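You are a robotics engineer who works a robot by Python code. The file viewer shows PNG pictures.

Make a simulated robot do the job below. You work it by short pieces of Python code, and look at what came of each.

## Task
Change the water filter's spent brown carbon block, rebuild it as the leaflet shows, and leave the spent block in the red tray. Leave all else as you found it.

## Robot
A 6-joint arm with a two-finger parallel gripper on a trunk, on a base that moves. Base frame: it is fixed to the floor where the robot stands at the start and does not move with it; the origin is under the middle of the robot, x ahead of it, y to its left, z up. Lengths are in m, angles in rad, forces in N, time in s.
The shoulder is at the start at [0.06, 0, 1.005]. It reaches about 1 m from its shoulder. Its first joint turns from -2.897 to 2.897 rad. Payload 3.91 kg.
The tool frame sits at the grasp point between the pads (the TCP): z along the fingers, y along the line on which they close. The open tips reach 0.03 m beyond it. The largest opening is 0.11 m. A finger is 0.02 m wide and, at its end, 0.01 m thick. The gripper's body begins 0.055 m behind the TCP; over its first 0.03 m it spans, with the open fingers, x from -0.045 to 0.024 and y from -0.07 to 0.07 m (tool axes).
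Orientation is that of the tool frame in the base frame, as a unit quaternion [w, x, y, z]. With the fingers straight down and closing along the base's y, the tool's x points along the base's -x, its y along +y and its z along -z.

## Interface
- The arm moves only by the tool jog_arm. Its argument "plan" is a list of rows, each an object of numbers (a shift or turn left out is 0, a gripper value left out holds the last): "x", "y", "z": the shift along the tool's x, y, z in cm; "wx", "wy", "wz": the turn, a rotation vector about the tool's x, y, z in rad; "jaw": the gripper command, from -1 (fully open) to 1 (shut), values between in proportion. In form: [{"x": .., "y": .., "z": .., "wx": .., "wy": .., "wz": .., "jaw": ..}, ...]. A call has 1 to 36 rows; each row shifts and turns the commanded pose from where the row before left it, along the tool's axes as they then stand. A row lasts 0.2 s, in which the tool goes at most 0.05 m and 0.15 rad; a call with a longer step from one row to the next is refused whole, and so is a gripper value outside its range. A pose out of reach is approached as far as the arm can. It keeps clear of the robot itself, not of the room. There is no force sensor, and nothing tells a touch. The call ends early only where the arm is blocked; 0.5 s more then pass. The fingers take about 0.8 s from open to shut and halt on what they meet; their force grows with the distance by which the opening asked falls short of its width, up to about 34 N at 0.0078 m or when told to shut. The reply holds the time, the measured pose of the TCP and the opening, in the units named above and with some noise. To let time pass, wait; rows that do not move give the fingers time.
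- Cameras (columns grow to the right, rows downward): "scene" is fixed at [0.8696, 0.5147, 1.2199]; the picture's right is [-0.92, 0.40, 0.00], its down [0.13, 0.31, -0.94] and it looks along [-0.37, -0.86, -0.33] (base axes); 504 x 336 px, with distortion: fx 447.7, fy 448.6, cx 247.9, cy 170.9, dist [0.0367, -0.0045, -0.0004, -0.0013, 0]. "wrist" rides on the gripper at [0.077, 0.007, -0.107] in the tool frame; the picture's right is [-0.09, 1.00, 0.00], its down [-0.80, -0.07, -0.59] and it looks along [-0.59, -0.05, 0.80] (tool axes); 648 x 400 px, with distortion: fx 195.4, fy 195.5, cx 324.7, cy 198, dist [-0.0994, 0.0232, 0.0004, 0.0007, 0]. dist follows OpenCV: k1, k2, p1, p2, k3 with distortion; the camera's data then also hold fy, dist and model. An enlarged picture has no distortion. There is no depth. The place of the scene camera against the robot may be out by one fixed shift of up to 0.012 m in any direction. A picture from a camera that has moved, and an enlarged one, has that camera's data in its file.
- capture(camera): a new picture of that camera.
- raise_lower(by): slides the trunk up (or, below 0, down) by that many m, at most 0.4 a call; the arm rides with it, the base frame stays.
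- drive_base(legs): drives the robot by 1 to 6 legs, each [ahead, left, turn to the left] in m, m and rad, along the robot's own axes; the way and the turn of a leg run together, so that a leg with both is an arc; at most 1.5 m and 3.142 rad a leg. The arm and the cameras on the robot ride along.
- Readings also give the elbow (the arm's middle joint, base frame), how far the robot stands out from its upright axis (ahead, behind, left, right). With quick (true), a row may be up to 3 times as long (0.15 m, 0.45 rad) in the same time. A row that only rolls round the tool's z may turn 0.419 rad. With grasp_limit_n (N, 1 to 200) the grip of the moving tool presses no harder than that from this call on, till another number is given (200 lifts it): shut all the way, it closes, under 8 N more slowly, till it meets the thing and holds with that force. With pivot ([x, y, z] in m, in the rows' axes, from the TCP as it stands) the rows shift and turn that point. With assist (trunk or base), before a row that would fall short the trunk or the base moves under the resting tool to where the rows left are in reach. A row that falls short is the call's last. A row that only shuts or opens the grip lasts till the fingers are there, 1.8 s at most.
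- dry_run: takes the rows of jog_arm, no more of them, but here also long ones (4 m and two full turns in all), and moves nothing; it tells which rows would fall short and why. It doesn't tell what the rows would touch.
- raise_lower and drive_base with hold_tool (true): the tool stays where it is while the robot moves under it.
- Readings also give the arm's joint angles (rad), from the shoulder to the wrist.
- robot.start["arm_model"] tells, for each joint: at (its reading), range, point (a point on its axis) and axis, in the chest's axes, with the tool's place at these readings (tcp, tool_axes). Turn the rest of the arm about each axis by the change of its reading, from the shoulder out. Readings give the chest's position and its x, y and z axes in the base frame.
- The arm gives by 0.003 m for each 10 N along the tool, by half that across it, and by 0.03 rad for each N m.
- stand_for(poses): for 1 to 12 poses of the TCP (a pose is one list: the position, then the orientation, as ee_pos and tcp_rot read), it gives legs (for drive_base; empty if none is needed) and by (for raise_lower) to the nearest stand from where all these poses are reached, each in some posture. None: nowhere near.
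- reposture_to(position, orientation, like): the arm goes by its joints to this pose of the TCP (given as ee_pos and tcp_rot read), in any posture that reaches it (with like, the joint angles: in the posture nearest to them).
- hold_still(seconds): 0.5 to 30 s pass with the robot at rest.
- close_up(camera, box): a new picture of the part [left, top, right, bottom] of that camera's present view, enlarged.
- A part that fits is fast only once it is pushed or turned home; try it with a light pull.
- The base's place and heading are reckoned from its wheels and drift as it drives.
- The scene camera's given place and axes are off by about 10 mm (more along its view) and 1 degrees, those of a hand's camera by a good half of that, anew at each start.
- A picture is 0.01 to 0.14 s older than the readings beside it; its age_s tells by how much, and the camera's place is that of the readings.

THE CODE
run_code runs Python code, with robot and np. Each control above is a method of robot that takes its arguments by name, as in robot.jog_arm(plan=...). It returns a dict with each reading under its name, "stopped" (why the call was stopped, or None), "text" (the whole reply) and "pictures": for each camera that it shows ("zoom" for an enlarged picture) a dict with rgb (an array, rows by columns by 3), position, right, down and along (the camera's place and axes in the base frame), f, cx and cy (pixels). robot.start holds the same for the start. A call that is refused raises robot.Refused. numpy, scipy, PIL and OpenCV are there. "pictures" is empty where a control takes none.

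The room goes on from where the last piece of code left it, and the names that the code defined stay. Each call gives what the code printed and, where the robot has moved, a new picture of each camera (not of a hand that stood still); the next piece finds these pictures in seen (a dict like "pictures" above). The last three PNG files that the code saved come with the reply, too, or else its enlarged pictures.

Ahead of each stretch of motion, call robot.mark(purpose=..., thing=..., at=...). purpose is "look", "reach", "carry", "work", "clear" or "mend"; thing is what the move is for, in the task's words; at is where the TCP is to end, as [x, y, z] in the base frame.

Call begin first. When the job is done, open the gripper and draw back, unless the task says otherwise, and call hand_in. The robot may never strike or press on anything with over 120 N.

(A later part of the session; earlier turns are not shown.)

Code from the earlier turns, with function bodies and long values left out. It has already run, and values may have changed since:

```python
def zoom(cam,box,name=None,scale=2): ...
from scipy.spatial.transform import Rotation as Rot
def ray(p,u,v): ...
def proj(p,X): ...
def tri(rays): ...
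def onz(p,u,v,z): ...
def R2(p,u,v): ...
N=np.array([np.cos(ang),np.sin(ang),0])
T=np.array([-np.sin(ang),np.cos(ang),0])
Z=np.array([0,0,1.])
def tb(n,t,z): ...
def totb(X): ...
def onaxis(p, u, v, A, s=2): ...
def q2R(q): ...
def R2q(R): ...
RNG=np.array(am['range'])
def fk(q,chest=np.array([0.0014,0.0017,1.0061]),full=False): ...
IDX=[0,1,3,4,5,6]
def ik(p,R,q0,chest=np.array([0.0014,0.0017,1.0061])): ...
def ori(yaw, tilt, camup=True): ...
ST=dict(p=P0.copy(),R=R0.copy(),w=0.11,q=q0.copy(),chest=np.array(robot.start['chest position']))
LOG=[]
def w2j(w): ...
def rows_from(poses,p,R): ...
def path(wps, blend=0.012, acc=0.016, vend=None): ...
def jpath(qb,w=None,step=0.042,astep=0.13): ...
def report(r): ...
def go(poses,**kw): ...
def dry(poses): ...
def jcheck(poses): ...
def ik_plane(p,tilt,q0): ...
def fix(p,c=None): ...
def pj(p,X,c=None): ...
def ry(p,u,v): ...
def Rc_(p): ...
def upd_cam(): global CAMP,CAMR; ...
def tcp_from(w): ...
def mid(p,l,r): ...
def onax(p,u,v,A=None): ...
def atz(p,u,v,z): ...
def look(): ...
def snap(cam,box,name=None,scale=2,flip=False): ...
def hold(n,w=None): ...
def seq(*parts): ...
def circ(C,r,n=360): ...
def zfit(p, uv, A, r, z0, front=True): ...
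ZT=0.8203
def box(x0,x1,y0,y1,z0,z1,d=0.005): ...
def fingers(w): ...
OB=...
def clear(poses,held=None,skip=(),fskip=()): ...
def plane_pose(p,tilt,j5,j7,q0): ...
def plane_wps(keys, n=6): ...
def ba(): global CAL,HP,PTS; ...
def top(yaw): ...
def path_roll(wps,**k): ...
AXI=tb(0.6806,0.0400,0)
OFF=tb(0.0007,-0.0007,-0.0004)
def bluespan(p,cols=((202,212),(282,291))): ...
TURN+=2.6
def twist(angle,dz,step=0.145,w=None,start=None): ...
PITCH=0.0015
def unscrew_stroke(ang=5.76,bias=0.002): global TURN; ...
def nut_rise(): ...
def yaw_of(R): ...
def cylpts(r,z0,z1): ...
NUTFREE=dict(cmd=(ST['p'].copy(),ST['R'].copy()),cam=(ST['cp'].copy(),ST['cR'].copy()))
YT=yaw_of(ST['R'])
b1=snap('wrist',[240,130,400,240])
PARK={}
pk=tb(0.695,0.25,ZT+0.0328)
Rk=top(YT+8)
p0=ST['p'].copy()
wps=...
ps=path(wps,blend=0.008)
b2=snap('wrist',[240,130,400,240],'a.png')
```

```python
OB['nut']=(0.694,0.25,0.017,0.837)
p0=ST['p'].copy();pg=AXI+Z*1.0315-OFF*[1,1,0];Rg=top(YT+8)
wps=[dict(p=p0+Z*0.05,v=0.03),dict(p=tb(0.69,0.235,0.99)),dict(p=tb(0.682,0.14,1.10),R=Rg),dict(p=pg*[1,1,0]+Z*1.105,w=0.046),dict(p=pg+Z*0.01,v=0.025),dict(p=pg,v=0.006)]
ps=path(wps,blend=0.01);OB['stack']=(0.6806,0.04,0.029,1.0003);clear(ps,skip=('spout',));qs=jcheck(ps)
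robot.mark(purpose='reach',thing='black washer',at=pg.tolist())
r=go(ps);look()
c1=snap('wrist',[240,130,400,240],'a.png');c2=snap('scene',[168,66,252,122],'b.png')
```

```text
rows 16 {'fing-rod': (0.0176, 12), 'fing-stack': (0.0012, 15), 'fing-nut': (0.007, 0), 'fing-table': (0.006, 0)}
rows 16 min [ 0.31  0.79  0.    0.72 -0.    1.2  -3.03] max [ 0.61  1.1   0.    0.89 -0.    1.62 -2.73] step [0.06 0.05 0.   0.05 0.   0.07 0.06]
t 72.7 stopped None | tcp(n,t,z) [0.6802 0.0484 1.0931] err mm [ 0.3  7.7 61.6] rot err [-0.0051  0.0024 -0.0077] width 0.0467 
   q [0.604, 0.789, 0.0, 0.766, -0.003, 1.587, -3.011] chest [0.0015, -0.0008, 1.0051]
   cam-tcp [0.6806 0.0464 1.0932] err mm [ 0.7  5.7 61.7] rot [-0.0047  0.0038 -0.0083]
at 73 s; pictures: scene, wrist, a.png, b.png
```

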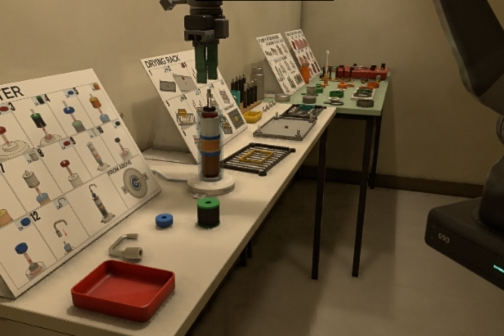

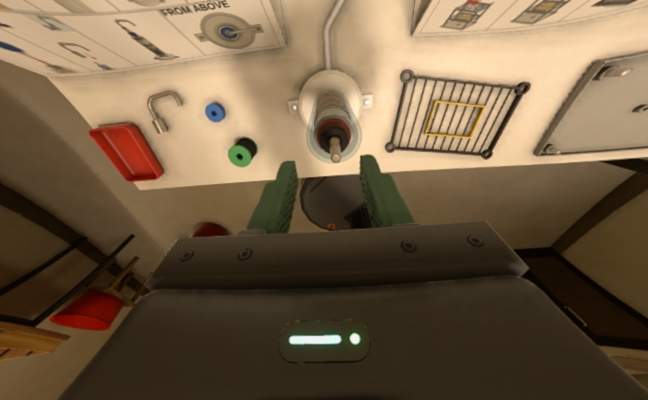

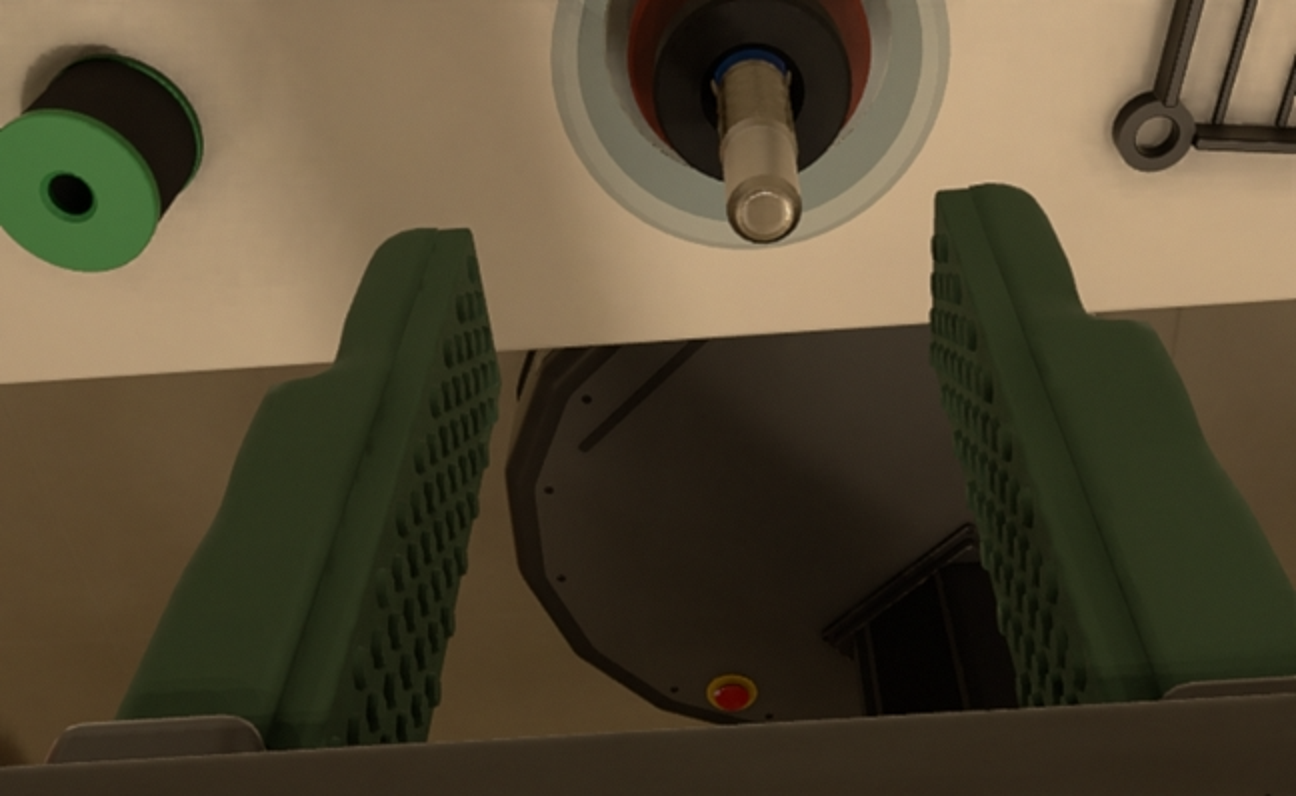

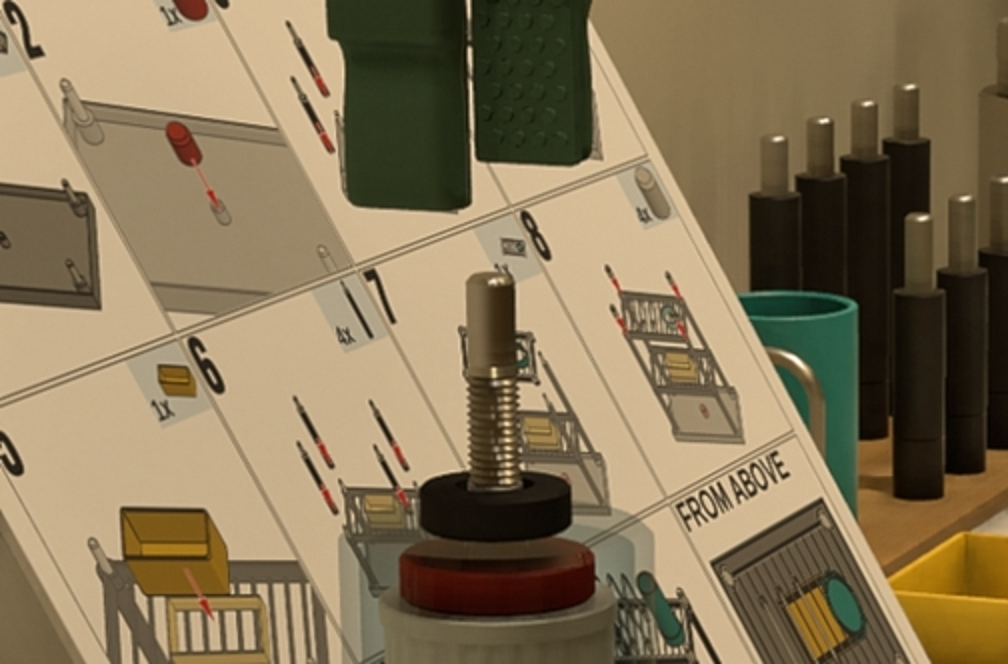

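```python
print(LOG[-1]['text'],LOG[-1].keys())
for i,(p,R,w) in enumerate(ps):print(i,totb(p).round(4),round(yaw_of(R),2),qs[i][6].round(3))
print(yaw_of(ST['cR']),yaw_of(ST['mR']))
```

```text
time: 72.7
ee_pos: [0.5431, -0.4123, 1.0931]
tcp_rot: [0.002, 0.933, -0.359, -0.002]
width: 0.0467
joint angles: [0.604, 0.789, 0.0, 0.766, -0.003, 1.587, -3.011]
elbow: [0.2814, -0.1526, 1.3449]
out of reach, approached as far as the arm can: row 12 (row 12: joint 6 at its end (1 is at the shoulder); short by 0.01 m and 0.017 rad)
joints allow a turn about the tool's z of: [5.934, 0.0]
trunk travel left (down, up): [-0.42, 0.12]
robot x, y, heading: [0.0026, 0.0021, 0.004]
stands out: [0.626, 0.28, 0.28, 0.496]
chest position: [0.0015, -0.0008, 1.0051]
chest axes: [[1.0, 0.0, -0.0013], [0.0, 1.0, 0.0014], [0.0013, -0.0014, 1.0]] dict_keys(['stopped', 'text', 'time', 'ee_pos', 'tcp_rot', 'width', 'joint angles', 'elbow', 'out of reach, approached as far as the arm can', "joints allow a turn about the tool's z of", 'trunk travel left (down, up)', 'robot x, y, heading', 'stands out', 'chest position', 'chest axes', 'pictures'])
0 [0.695  0.25   0.8628] 179.62 -2.725
1 [0.695  0.25   0.8876] 179.62 -2.725
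2 [0.6941 0.2473 0.9187] 179.62 -2.728
3 [0.6919 0.2406 0.9573] 179.62 -2.736
4 [0.6897 0.2303 0.9943] 179.62 -2.749
5 [0.6875 0.2053 1.0243] 179.62 -2.783
6 [0.6853 0.1797 1.0541] 179.62 -2.819
7 [0.6832 0.154  1.0838] 179.62 -2.856
8 [0.6816 0.1221 1.1008] 179.62 -2.903
9 [0.6808 0.0828 1.1029] 179.62 -2.964
10 [0.6801 0.0486 1.1032] 179.62 -3.017
11 [0.6799 0.0408 1.0863] 179.62 -3.03
12 [0.6799 0.0407 1.0618] 179.62 -3.03
13 [0.6799 0.0407 1.0435] 179.62 -3.03
14 [0.6799 0.0407 1.0369] 179.62 -3.03
15 [0.6799 0.0407 1.0315] 179.62 -3.03
179.14999327677333 179.18029459005683
at 73 s; pictures: none, as the robot has not moved
```

```python
def go(poses,**kw):
    assert len(poses)<=36,len(poses)
    q=ST['q']
    for p,R,w in poses:
        q,e=ik(p,R,q,ST['chest']);assert e<1e-3 and all(RNG[i,0]+0.015<q[i]<RNG[i,1]-0.015 for i in IDX),('limit',q,e)
    r=robot.jog_arm(plan=rows_from(poses,ST['p'],ST['R']),**kw)
    ST['p'],ST['R']=poses[-1][0].copy(),poses[-1][1].copy()
    ws=[x[2] for x in poses if x[2] is not None]
    if ws:ST['w']=ws[-1]
    report(r);LOG.append(r)
    if r['stopped'] or any('out of reach' in k for k in r): print(r['text']);raise RuntimeError('stopped')
    return r
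ST['p']=(ST['cp']+ST['mp'])/2-OFF;ST['R']=top(179.16)
YT=165
robot.mark(purpose='reach',thing='black washer',at=pg.tolist())
r=go(path([dict(p=pg+Z*0.025,R=top(YT),v=0.02)]));look()
```

```text
t 74.0 stopped None | tcp(n,t,z) [0.6805 0.038  1.056 ] err mm [ 0.6 -2.7 -0.5] rot err [-0.0063  0.0006  0.0039] width 0.0467 
   q [0.616, 0.803, 0.0, 0.845, -0.005, 1.492, -2.779] chest [0.0015, -0.0008, 1.0051]
   cam-tcp [0.6804 0.038  1.0567] err mm [ 0.5 -2.7  0.2] rot [-0.0054  0.0028  0.0022]
at 74 s; pictures: scene, wrist
```

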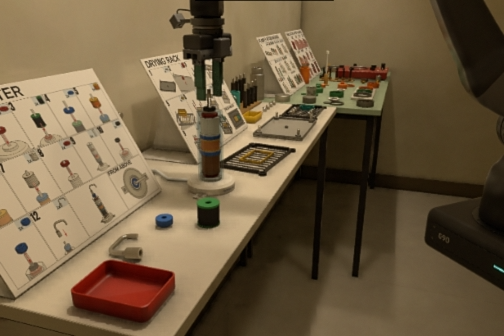

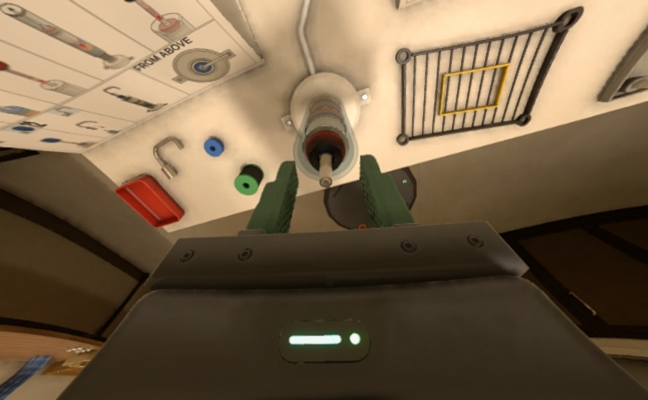

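```python
def meas():
    return (ST['cp']+ST['mp'])/2,Rot.from_matrix(np.array([ST['cR'],ST['mR']])).mean().as_matrix()
def resync(k=1.0,kr=1.0):
    # take the commanded pose to be where the hand is
    p,R=meas();ST['p']=ST['p']+k*(p-ST['p']);ST['R']=Rot.from_rotvec(kr*Rot.from_matrix(R@ST['R'].T).as_rotvec()).as_matrix()@ST['R']
resync(0.8,0.6)
pg=AXI+Z*1.0315
r=go(path([dict(p=pg,R=top(YT),v=0.01,w=0.042)]));look()
c1=snap('wrist',[240,130,400,240],'a.png');c2=snap('scene',[168,66,252,122],'b.png')
```

```text
t 75.2 stopped None | tcp(n,t,z) [0.6801 0.0392 1.0318] err mm [-0.5 -0.8  0.3] rot err [-0.0048  0.003   0.0039] width 0.0416 
   q [0.616, 0.82, 0.0, 0.885, -0.005, 1.438, -2.777] chest [0.0014, -0.0008, 1.0051]
   cam-tcp [0.6796 0.0387 1.0314] err mm [-1.  -1.3 -0.1] rot [-0.0052  0.0027  0.0027]
at 75 s; pictures: scene, wrist, a.png, b.png
```

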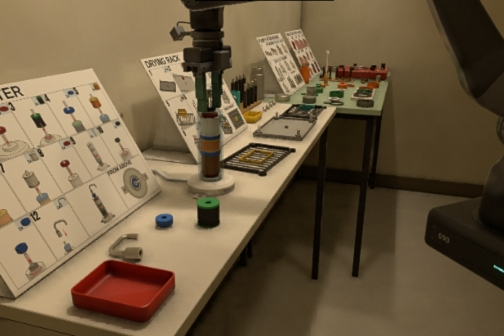

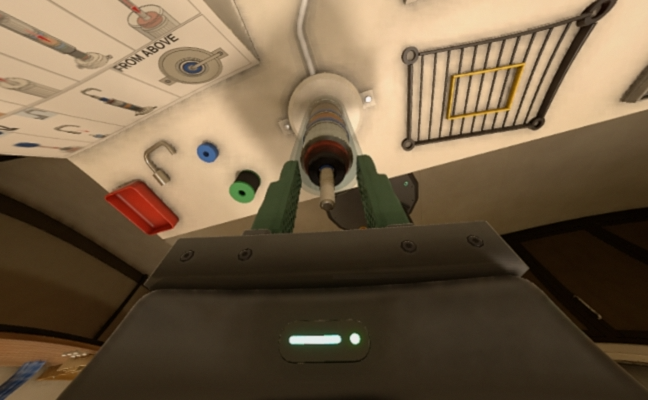

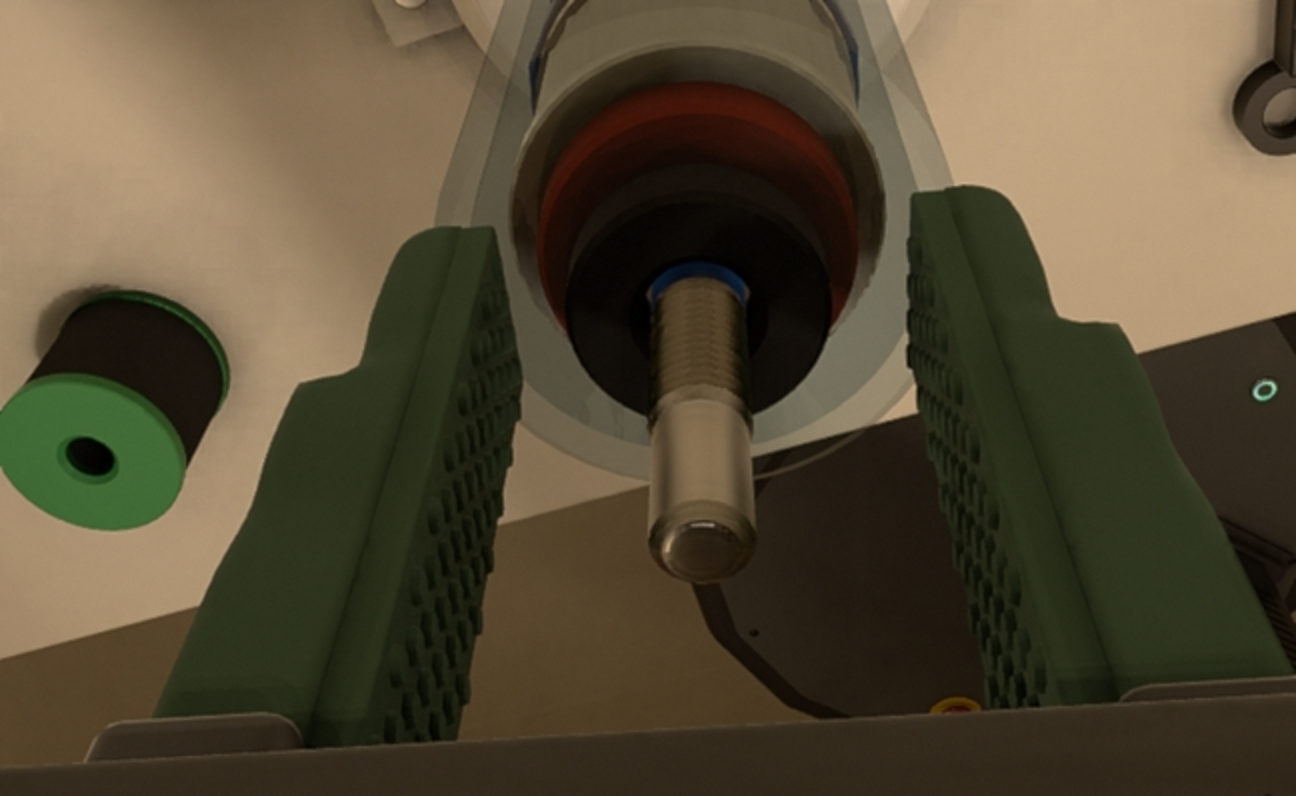

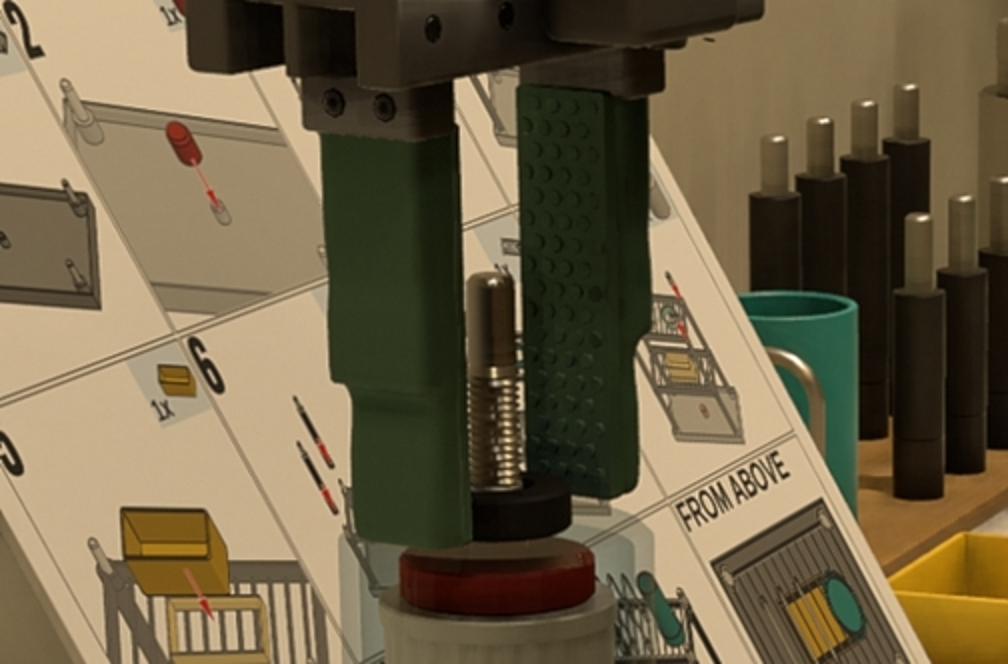

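```python
GR={}
def rec(d,name,**k):
    d[name]=dict(cmd=(ST['p'].copy(),ST['R'].copy()),m=meas(),w=ST['mw'],**k)
r=go(seq([(ST['p']+tb(0.0004,0.0006,0),None,None)],hold(1,0.0)),grasp_limit_n=20);look()
c1=snap('wrist',[240,130,400,240],'a.png');c2=snap('scene',[168,66,252,122],'b.png');rec(GR,'washer',img=c1,simg=c2)
```

```text
t 76.8 stopped None | tcp(n,t,z) [0.6819 0.0409 1.031 ] err mm [ 0.9  0.3 -0.5] rot err [-0.0024  0.0015 -0.006 ] width 0.0268 
   q [0.614, 0.822, 0.0, 0.881, -0.003, 1.438, -2.768] chest [0.0014, -0.0008, 1.0051]
   cam-tcp [0.6806 0.0408 1.0311] err mm [-0.4  0.2 -0.4] rot [-0.003   0.0028 -0.0062]
at 77 s; pictures: scene, wrist, a.png, b.png
```

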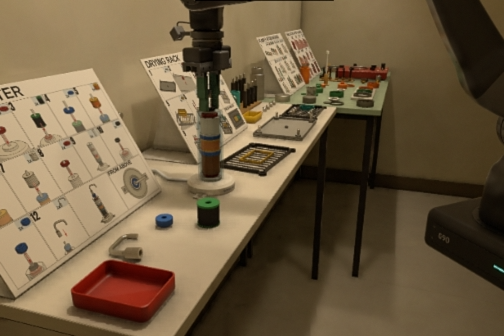

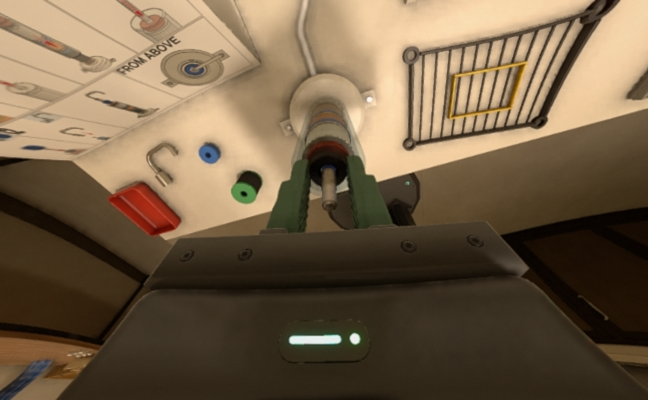

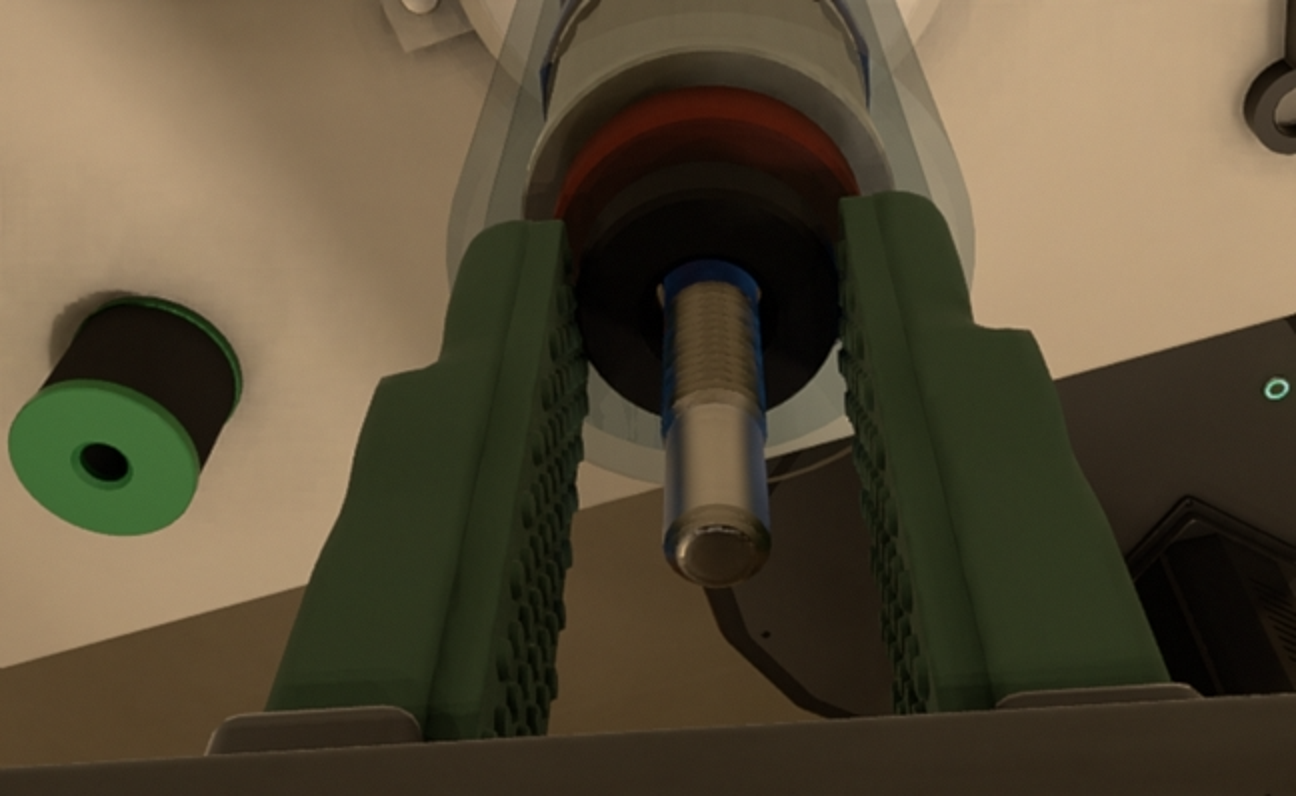

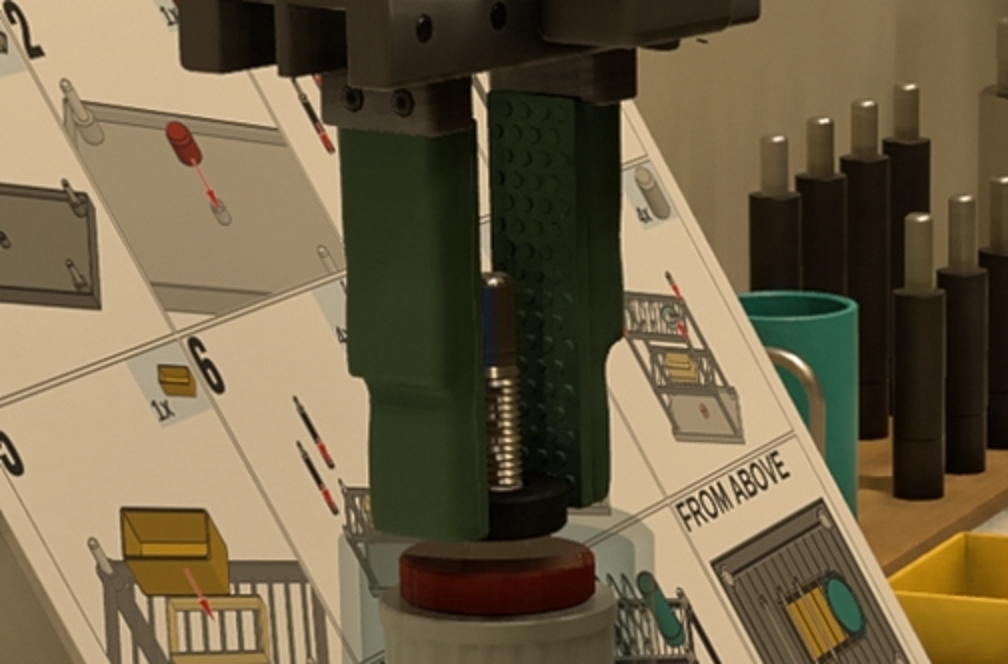

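```python
RODTOP=1.0465
def off_rod(zbot,pk,Rk,via=None,vlift=0.015,hover=0.05):
    # zbot: the part's underside now
    p0=ST['p'].copy();up=RODTOP-zbot;pa=p0+Z*(up+0.008);pb=p0+Z*(up+0.03)
    dirh=(pk-p0)*[1,1,0];L=np.linalg.norm(dirh);dirh/=L
    wps=[dict(p=p0+Z*0.006,v=0.006),dict(p=pa,v=vlift),dict(p=pb,v=0.03)]
    if via is None:
        wps+=[dict(p=pb+dirh*min(0.09,L*0.6)-Z*0.005),dict(p=pk*[1,1,0]+Z*max(pk[2]+hover+0.02,pb[2]-0.13),R=Rk)]
    else: wps+=via
    wps+=[dict(p=pk+Z*hover,R=Rk),dict(p=pk+Z*0.008,v=0.025),dict(p=pk,v=0.004)]
    return wps
pk=tb(0.655,0.295,ZT+0.0306+0.0008);Rk=top(YT+15)
ps=path(off_rod(1.0004,pk,Rk),blend=0.008);clear(ps,cylpts(0.014,0.023,0.0306),fskip=('stack',),skip=('spout',));qs=jcheck(ps)
robot.mark(purpose='carry',thing='black washer',at=pk.tolist())
r=go(ps);look()
c3=snap('wrist',[240,130,400,240],'a.png');c4=snap('scene',[130,195,220,255],'b.png')
```

```text
rows 20 {'fing-rod': (0.0081, 0), 'fing-nut': (0.0179, 19), 'fing-table': (0.0014, 19), 'held-rod': (0.0085, 0), 'held-nut': (0.0286, 19), 'held-table': (0.0008, 19)}
rows 20 min [ 0.22  0.78  0.    0.74 -0.    1.13 -2.77] max [ 0.61  1.07  0.    0.94 -0.    1.62 -2.63] step [0.06 0.04 0.   0.04 0.   0.08 0.06]
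t 81.0 stopped None | tcp(n,t,z) [0.6553 0.2952 0.8528] err mm [0.3 0.2 1.1] rot err [-0.0052  0.0023 -0.001 ] width 0.0267 
   q [0.223, 1.066, 0.0, 0.942, -0.003, 1.134, -2.642] chest [0.0031, -0.001, 1.0055]
   cam-tcp [0.6559 0.2949 0.8525] err mm [ 0.9 -0.1  0.8] rot [-0.0047  0.003  -0.0024]
at 81 s; pictures: scene, wrist, a.png, b.png
```

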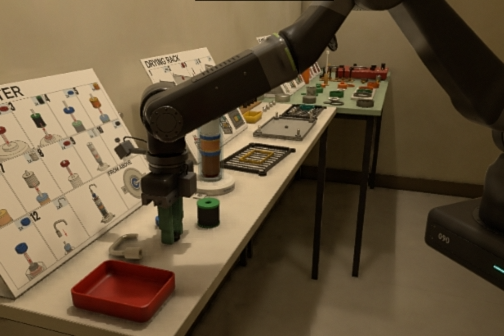

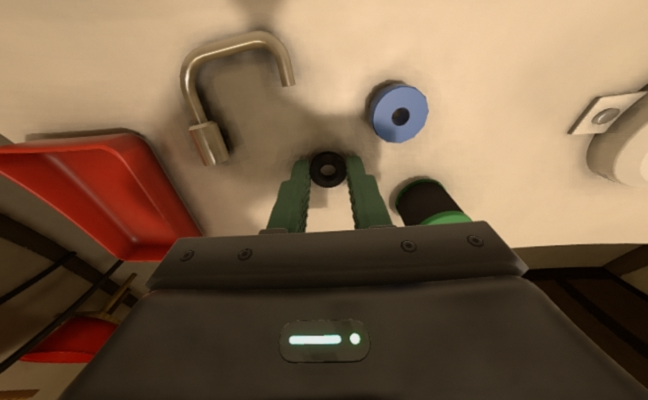

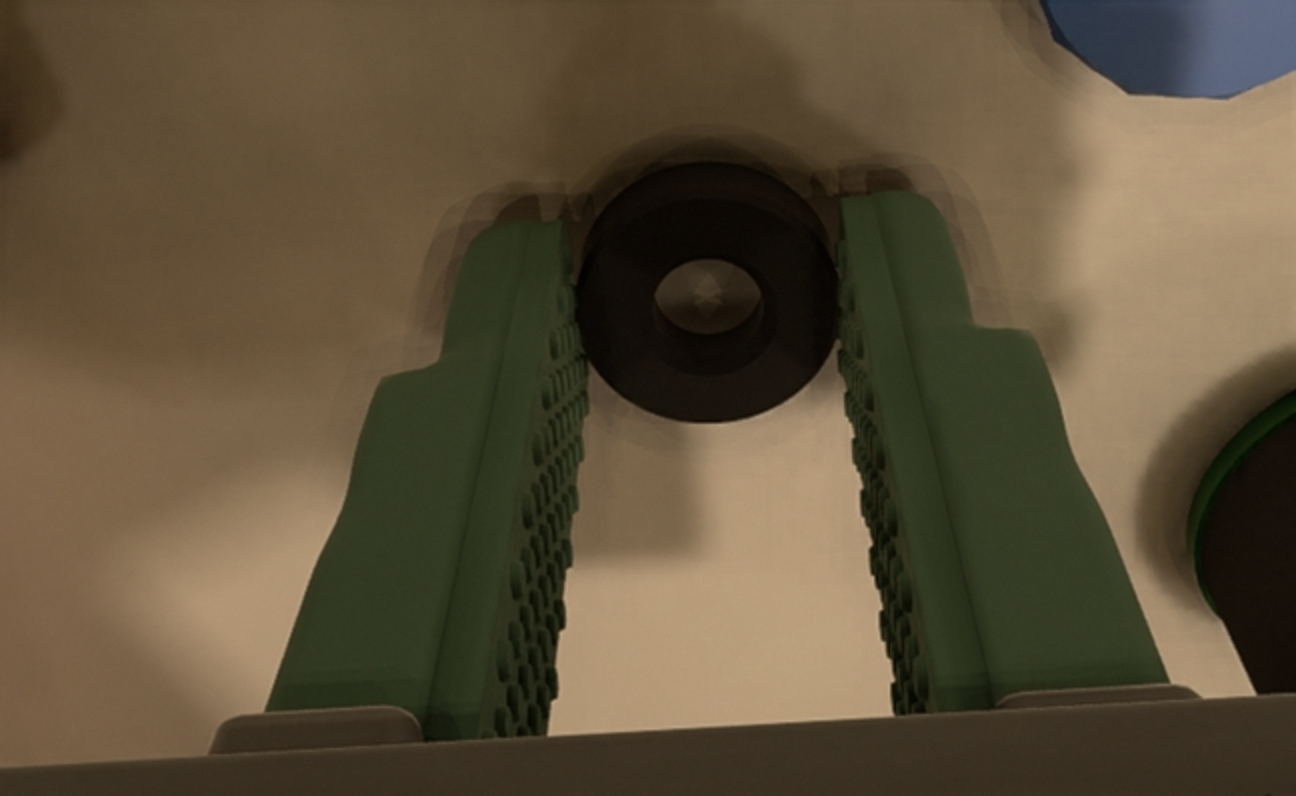

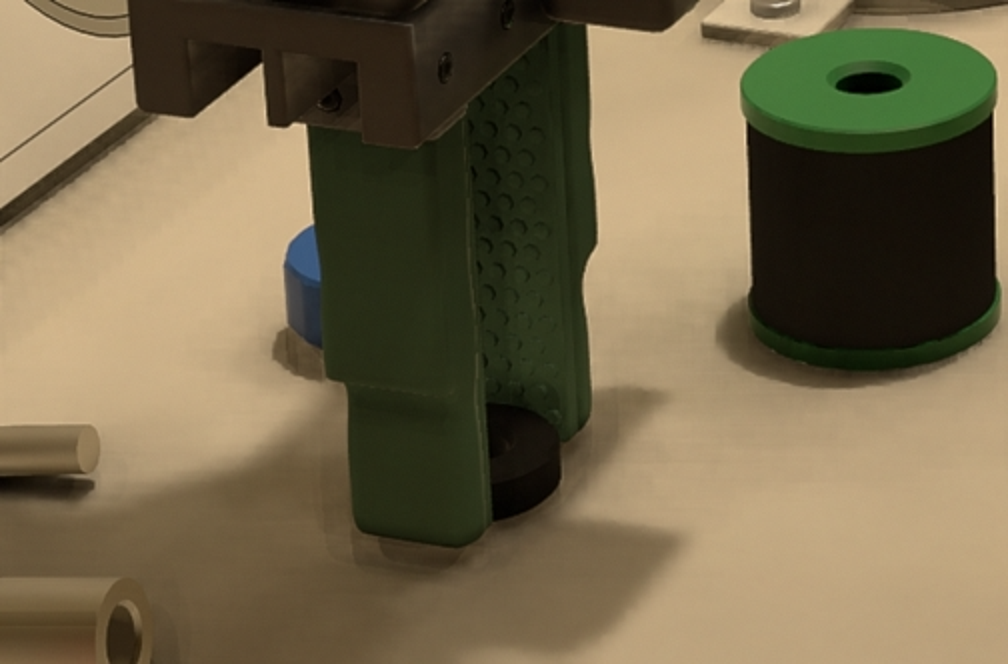

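```python
for z in (1.2,1.22,1.235,1.25):
    for p in (AXI,tb(0.72,0.16,0)):
        q,e=ik(p+Z*z,top(YT),[.6,.8,0,.5,0,1.8,-2.7],ST['chest']);print(z,q.round(2),round(e,4))
print(robot.dry_run(plan=rows_from([(ST['p']+Z*0.1,ST['R'],None),(AXI+Z*1.1,top(YT),None),(AXI+Z*1.235,top(YT),None)],ST['p'],ST['R']))['text'])
```

```text
1.2 [ 0.62  0.79  0.    0.47 -0.    1.88 -2.78] 0.0
1.2 [ 0.45  1.02  0.    0.03 -0.    2.08 -2.61] 0.0
1.22 [ 0.62  0.81  0.    0.39 -0.    1.95 -2.78] 0.0
1.22 [ 0.45  1.13  0.   -0.25 -0.    2.26 -2.61] 0.0019
1.235 [ 0.62  0.82  0.    0.32 -0.    2.   -2.78] 0.0
1.235 [ 0.45  1.12  0.   -0.25 -0.    2.26 -2.61] 0.0088
1.25 [ 0.62  0.85  0.    0.23 -0.    2.06 -2.78] 0.0
1.25 [ 0.45  1.1   0.   -0.25 -0.    2.27 -2.61] 0.0159
every row is in reach
at 81 s; pictures: scene, wrist
```

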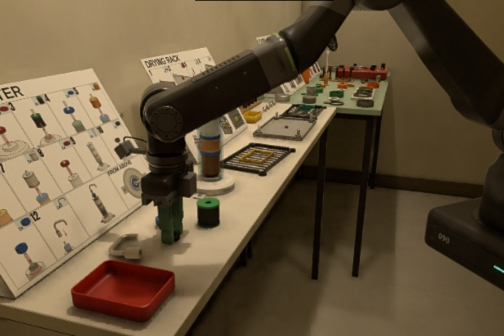

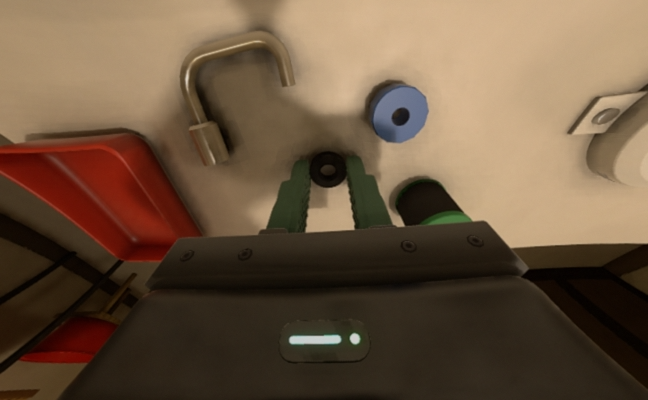

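```python
r=go(seq([(ST['p']-Z*0.0016,None,None)],hold(1),hold(1,0.042)));look()
c3=snap('wrist',[240,130,400,240],'a.png');rec(PARK,'washer',img=c3)
robot.mark(purpose='clear',thing='black washer',at=(ST['p']+Z*0.1).tolist())
r=robot.raise_lower(by=0.10);ST['p']=ST['p']+Z*0.10;report(r);look()
OB['washer']=(0.655,0.295,0.014,0.828)
```

```text
t 82.1 stopped None | tcp(n,t,z) [0.6572 0.2965 0.8504] err mm [2.2 1.5 0.3] rot err [-0.0077  0.0035 -0.0035] width 0.0419 
   q [0.225, 1.072, 0.0, 0.939, -0.002, 1.136, -2.642] chest [0.0031, -0.001, 1.0054]
   cam-tcp [0.6547 0.2951 0.8508] err mm [-0.3  0.1  0.7] rot [-0.0034  0.0034 -0.0008]
t 83.9 stopped None | tcp(n,t,z) [0.6563 0.2964 0.9503] err mm [1.3 1.4 0.2] rot err [-0.0077  0.0035 -0.0035] width 0.0419 
   q [0.223, 1.072, 0.0, 0.937, -0.002, 1.136, -2.642] chest [0.0024, -0.0009, 1.1049]
   cam-tcp [0.6571 0.2957 0.95  ] err mm [ 2.1  0.7 -0.1] rot [-0.0048  0.0037 -0.0014]
at 84 s; pictures: scene, wrist, a.png
```

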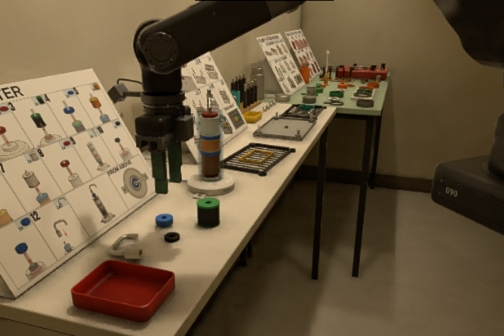

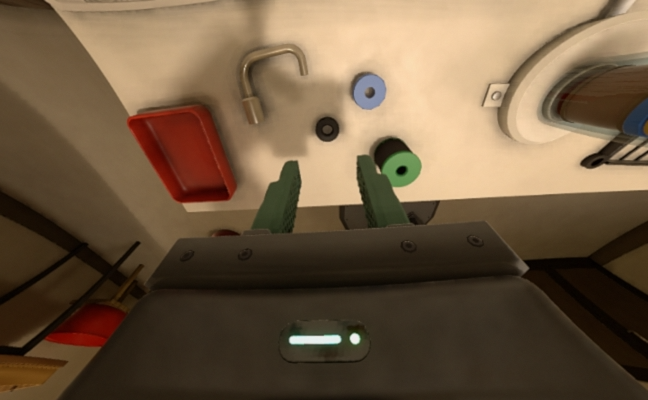

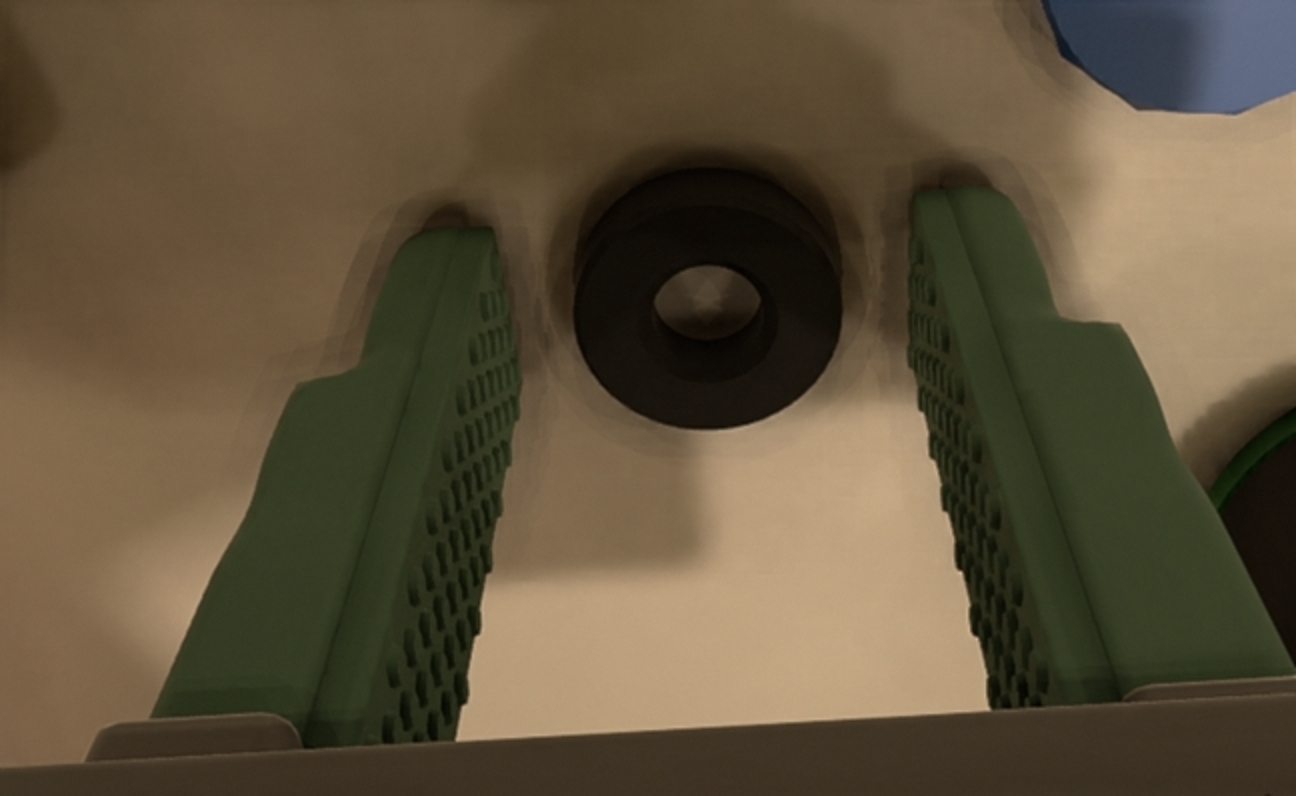

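```python
resync(0.6,0.7)
def to_rod_top(zg,w,Rg,lift=0.05):
    p0=ST['p'].copy();pg=AXI+Z*zg;d=(p0-AXI)*[1,1,0];L=np.linalg.norm(d);d/=L
    wps=[]
    if p0[2]<0.93: wps+=[dict(p=p0+Z*lift,v=0.03),dict(p=p0*[1,1,0]-d*0.02+Z*max(0.99,p0[2]+lift+0.03))]
    return wps+[dict(p=AXI+d*0.10+Z*1.10,R=Rg,w=w),dict(p=AXI+Z*1.105),dict(p=pg+Z*0.012,v=0.025),dict(p=pg,v=0.006)]
ps=path(to_rod_top(1.004,0.078,top(YT)),blend=0.01);clear(ps,skip=('spout',));qs=jcheck(ps)
robot.mark(purpose='reach',thing='clear housing',at=ps[-1][0].tolist())
r=go(ps);look()
d1=snap('wrist',[220,110,430,240],'a.png');d2=snap('scene',[168,76,252,132],'b.png')
```

```text
rows 16 {'body-rod': (0.013, 15), 'fing-rod': (0.0268, 8), 'fing-stack': (0.0101, 15)}
rows 16 min [ 0.23  0.83  0.    0.94 -0.    1.14 -2.78] max [ 0.62  1.06  0.    1.03 -0.    1.37 -2.62] step [0.06 0.05 0.   0.03 0.   0.05 0.06]
t 87.3 stopped None | tcp(n,t,z) [0.6806 0.0392 1.0056] err mm [ 0.  -0.8  1.6] rot err [ 0.0009 -0.0039 -0.0006] width 0.0777 
   q [0.62, 0.941, 0.0, 1.03, 0.002, 1.166, -2.782] chest [0.0007, -0.0011, 1.1042]
   cam-tcp [0.6803 0.0379 1.0063] err mm [-0.3 -2.1  2.3] rot [ 0.0015 -0.002   0.0028]
at 87 s; pictures: scene, wrist, a.png, b.png
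```

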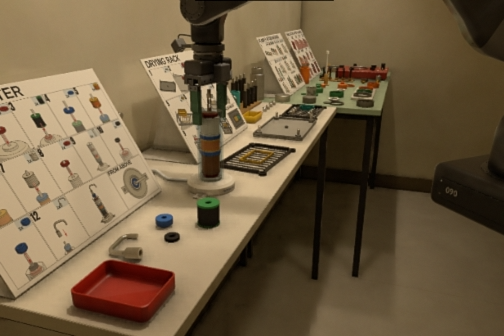

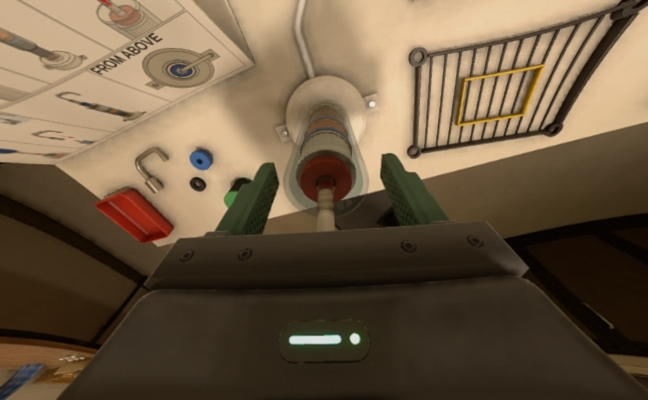

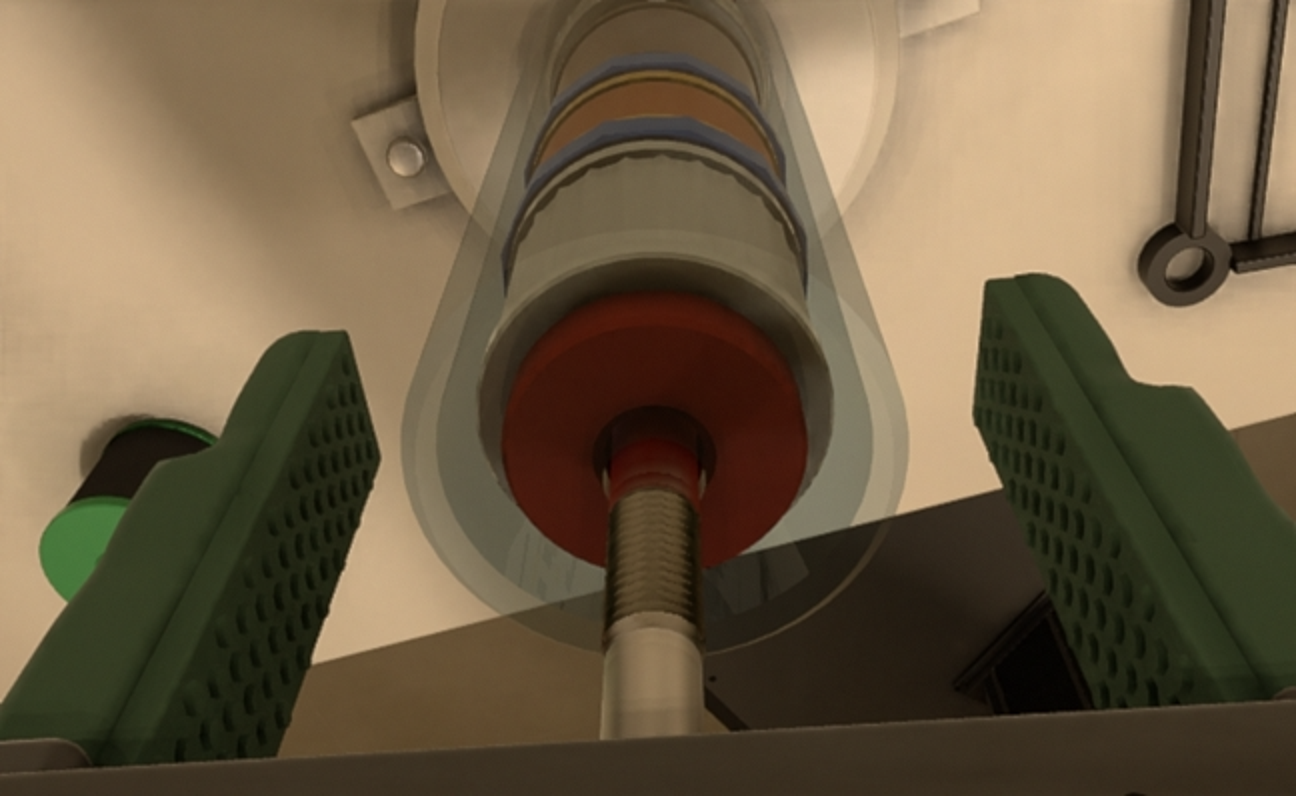

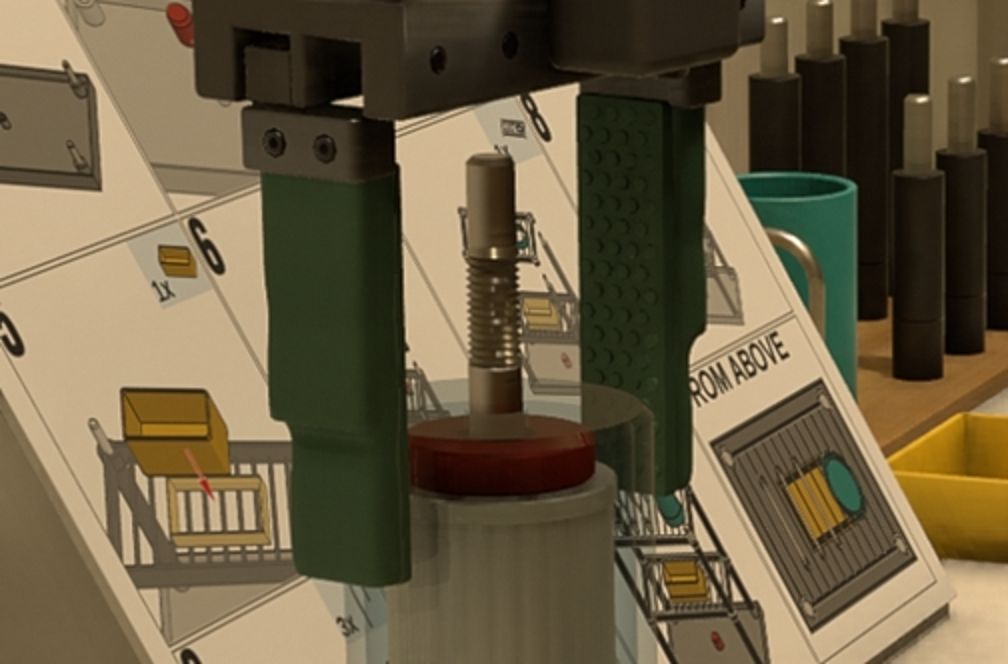

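```python
def intool(p,u,v,zw):
    X=atz(p,u,v,zw);return p['tR'].T@(X-p['tp'])
def circle_center(p,pts,zw):
    X=np.array([atz(p,u,v,zw) for u,v in pts])[:,:2];A=np.c_[2*X,np.ones(len(X))];s=np.linalg.lstsq(A,(X**2).sum(1),rcond=None)[0]
    C=np.r_[s[:2],zw];return C,np.sqrt(s[2]+s[:2]@s[:2])
C,r_=circle_center(d1,[(401,440),(909,430),(760,645),(470,595),(860,555)],0.9995);print(totb(C),r_,d1['tR'].T@(C-d1['tp']),totb(C-d1['tp']))
robot.mark(purpose='reach',thing='clear housing',at=(AXI+Z*1.005).tolist())
r=go(seq([(ST['p']+(C-d1['tp'])*[1,1,0]*0.9,None,0.07)],hold(1),hold(1,0.0)),grasp_limit_n=20);look()
d1=snap('wrist',[220,110,430,240],'a.png');d2=snap('scene',[160,90,260,195],'b.png');rec(GR,'housing',img=d1,simg=d2)
```

```text
[0.67970383 0.03954807 0.9995    ] 0.028570718728980007 [-0.00101865 -0.00139726  0.00683168] [-0.00061332  0.0016216  -0.00683053]
t 88.7 stopped None | tcp(n,t,z) [0.6801 0.0393 1.006 ] err mm [ 0.1 -2.2  2. ] rot err [ 0.0033 -0.0054  0.0039] width 0.0569 
   q [0.618, 0.937, 0.0, 1.035, 0.003, 1.162, -2.78] chest [0.0005, -0.0009, 1.1042]
   cam-tcp [0.6801 0.0398 1.0073] err mm [ 0.1 -1.7  3.3] rot [ 0.0046 -0.0054  0.    ]
at 89 s; pictures: scene, wrist, a.png, b.png
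```

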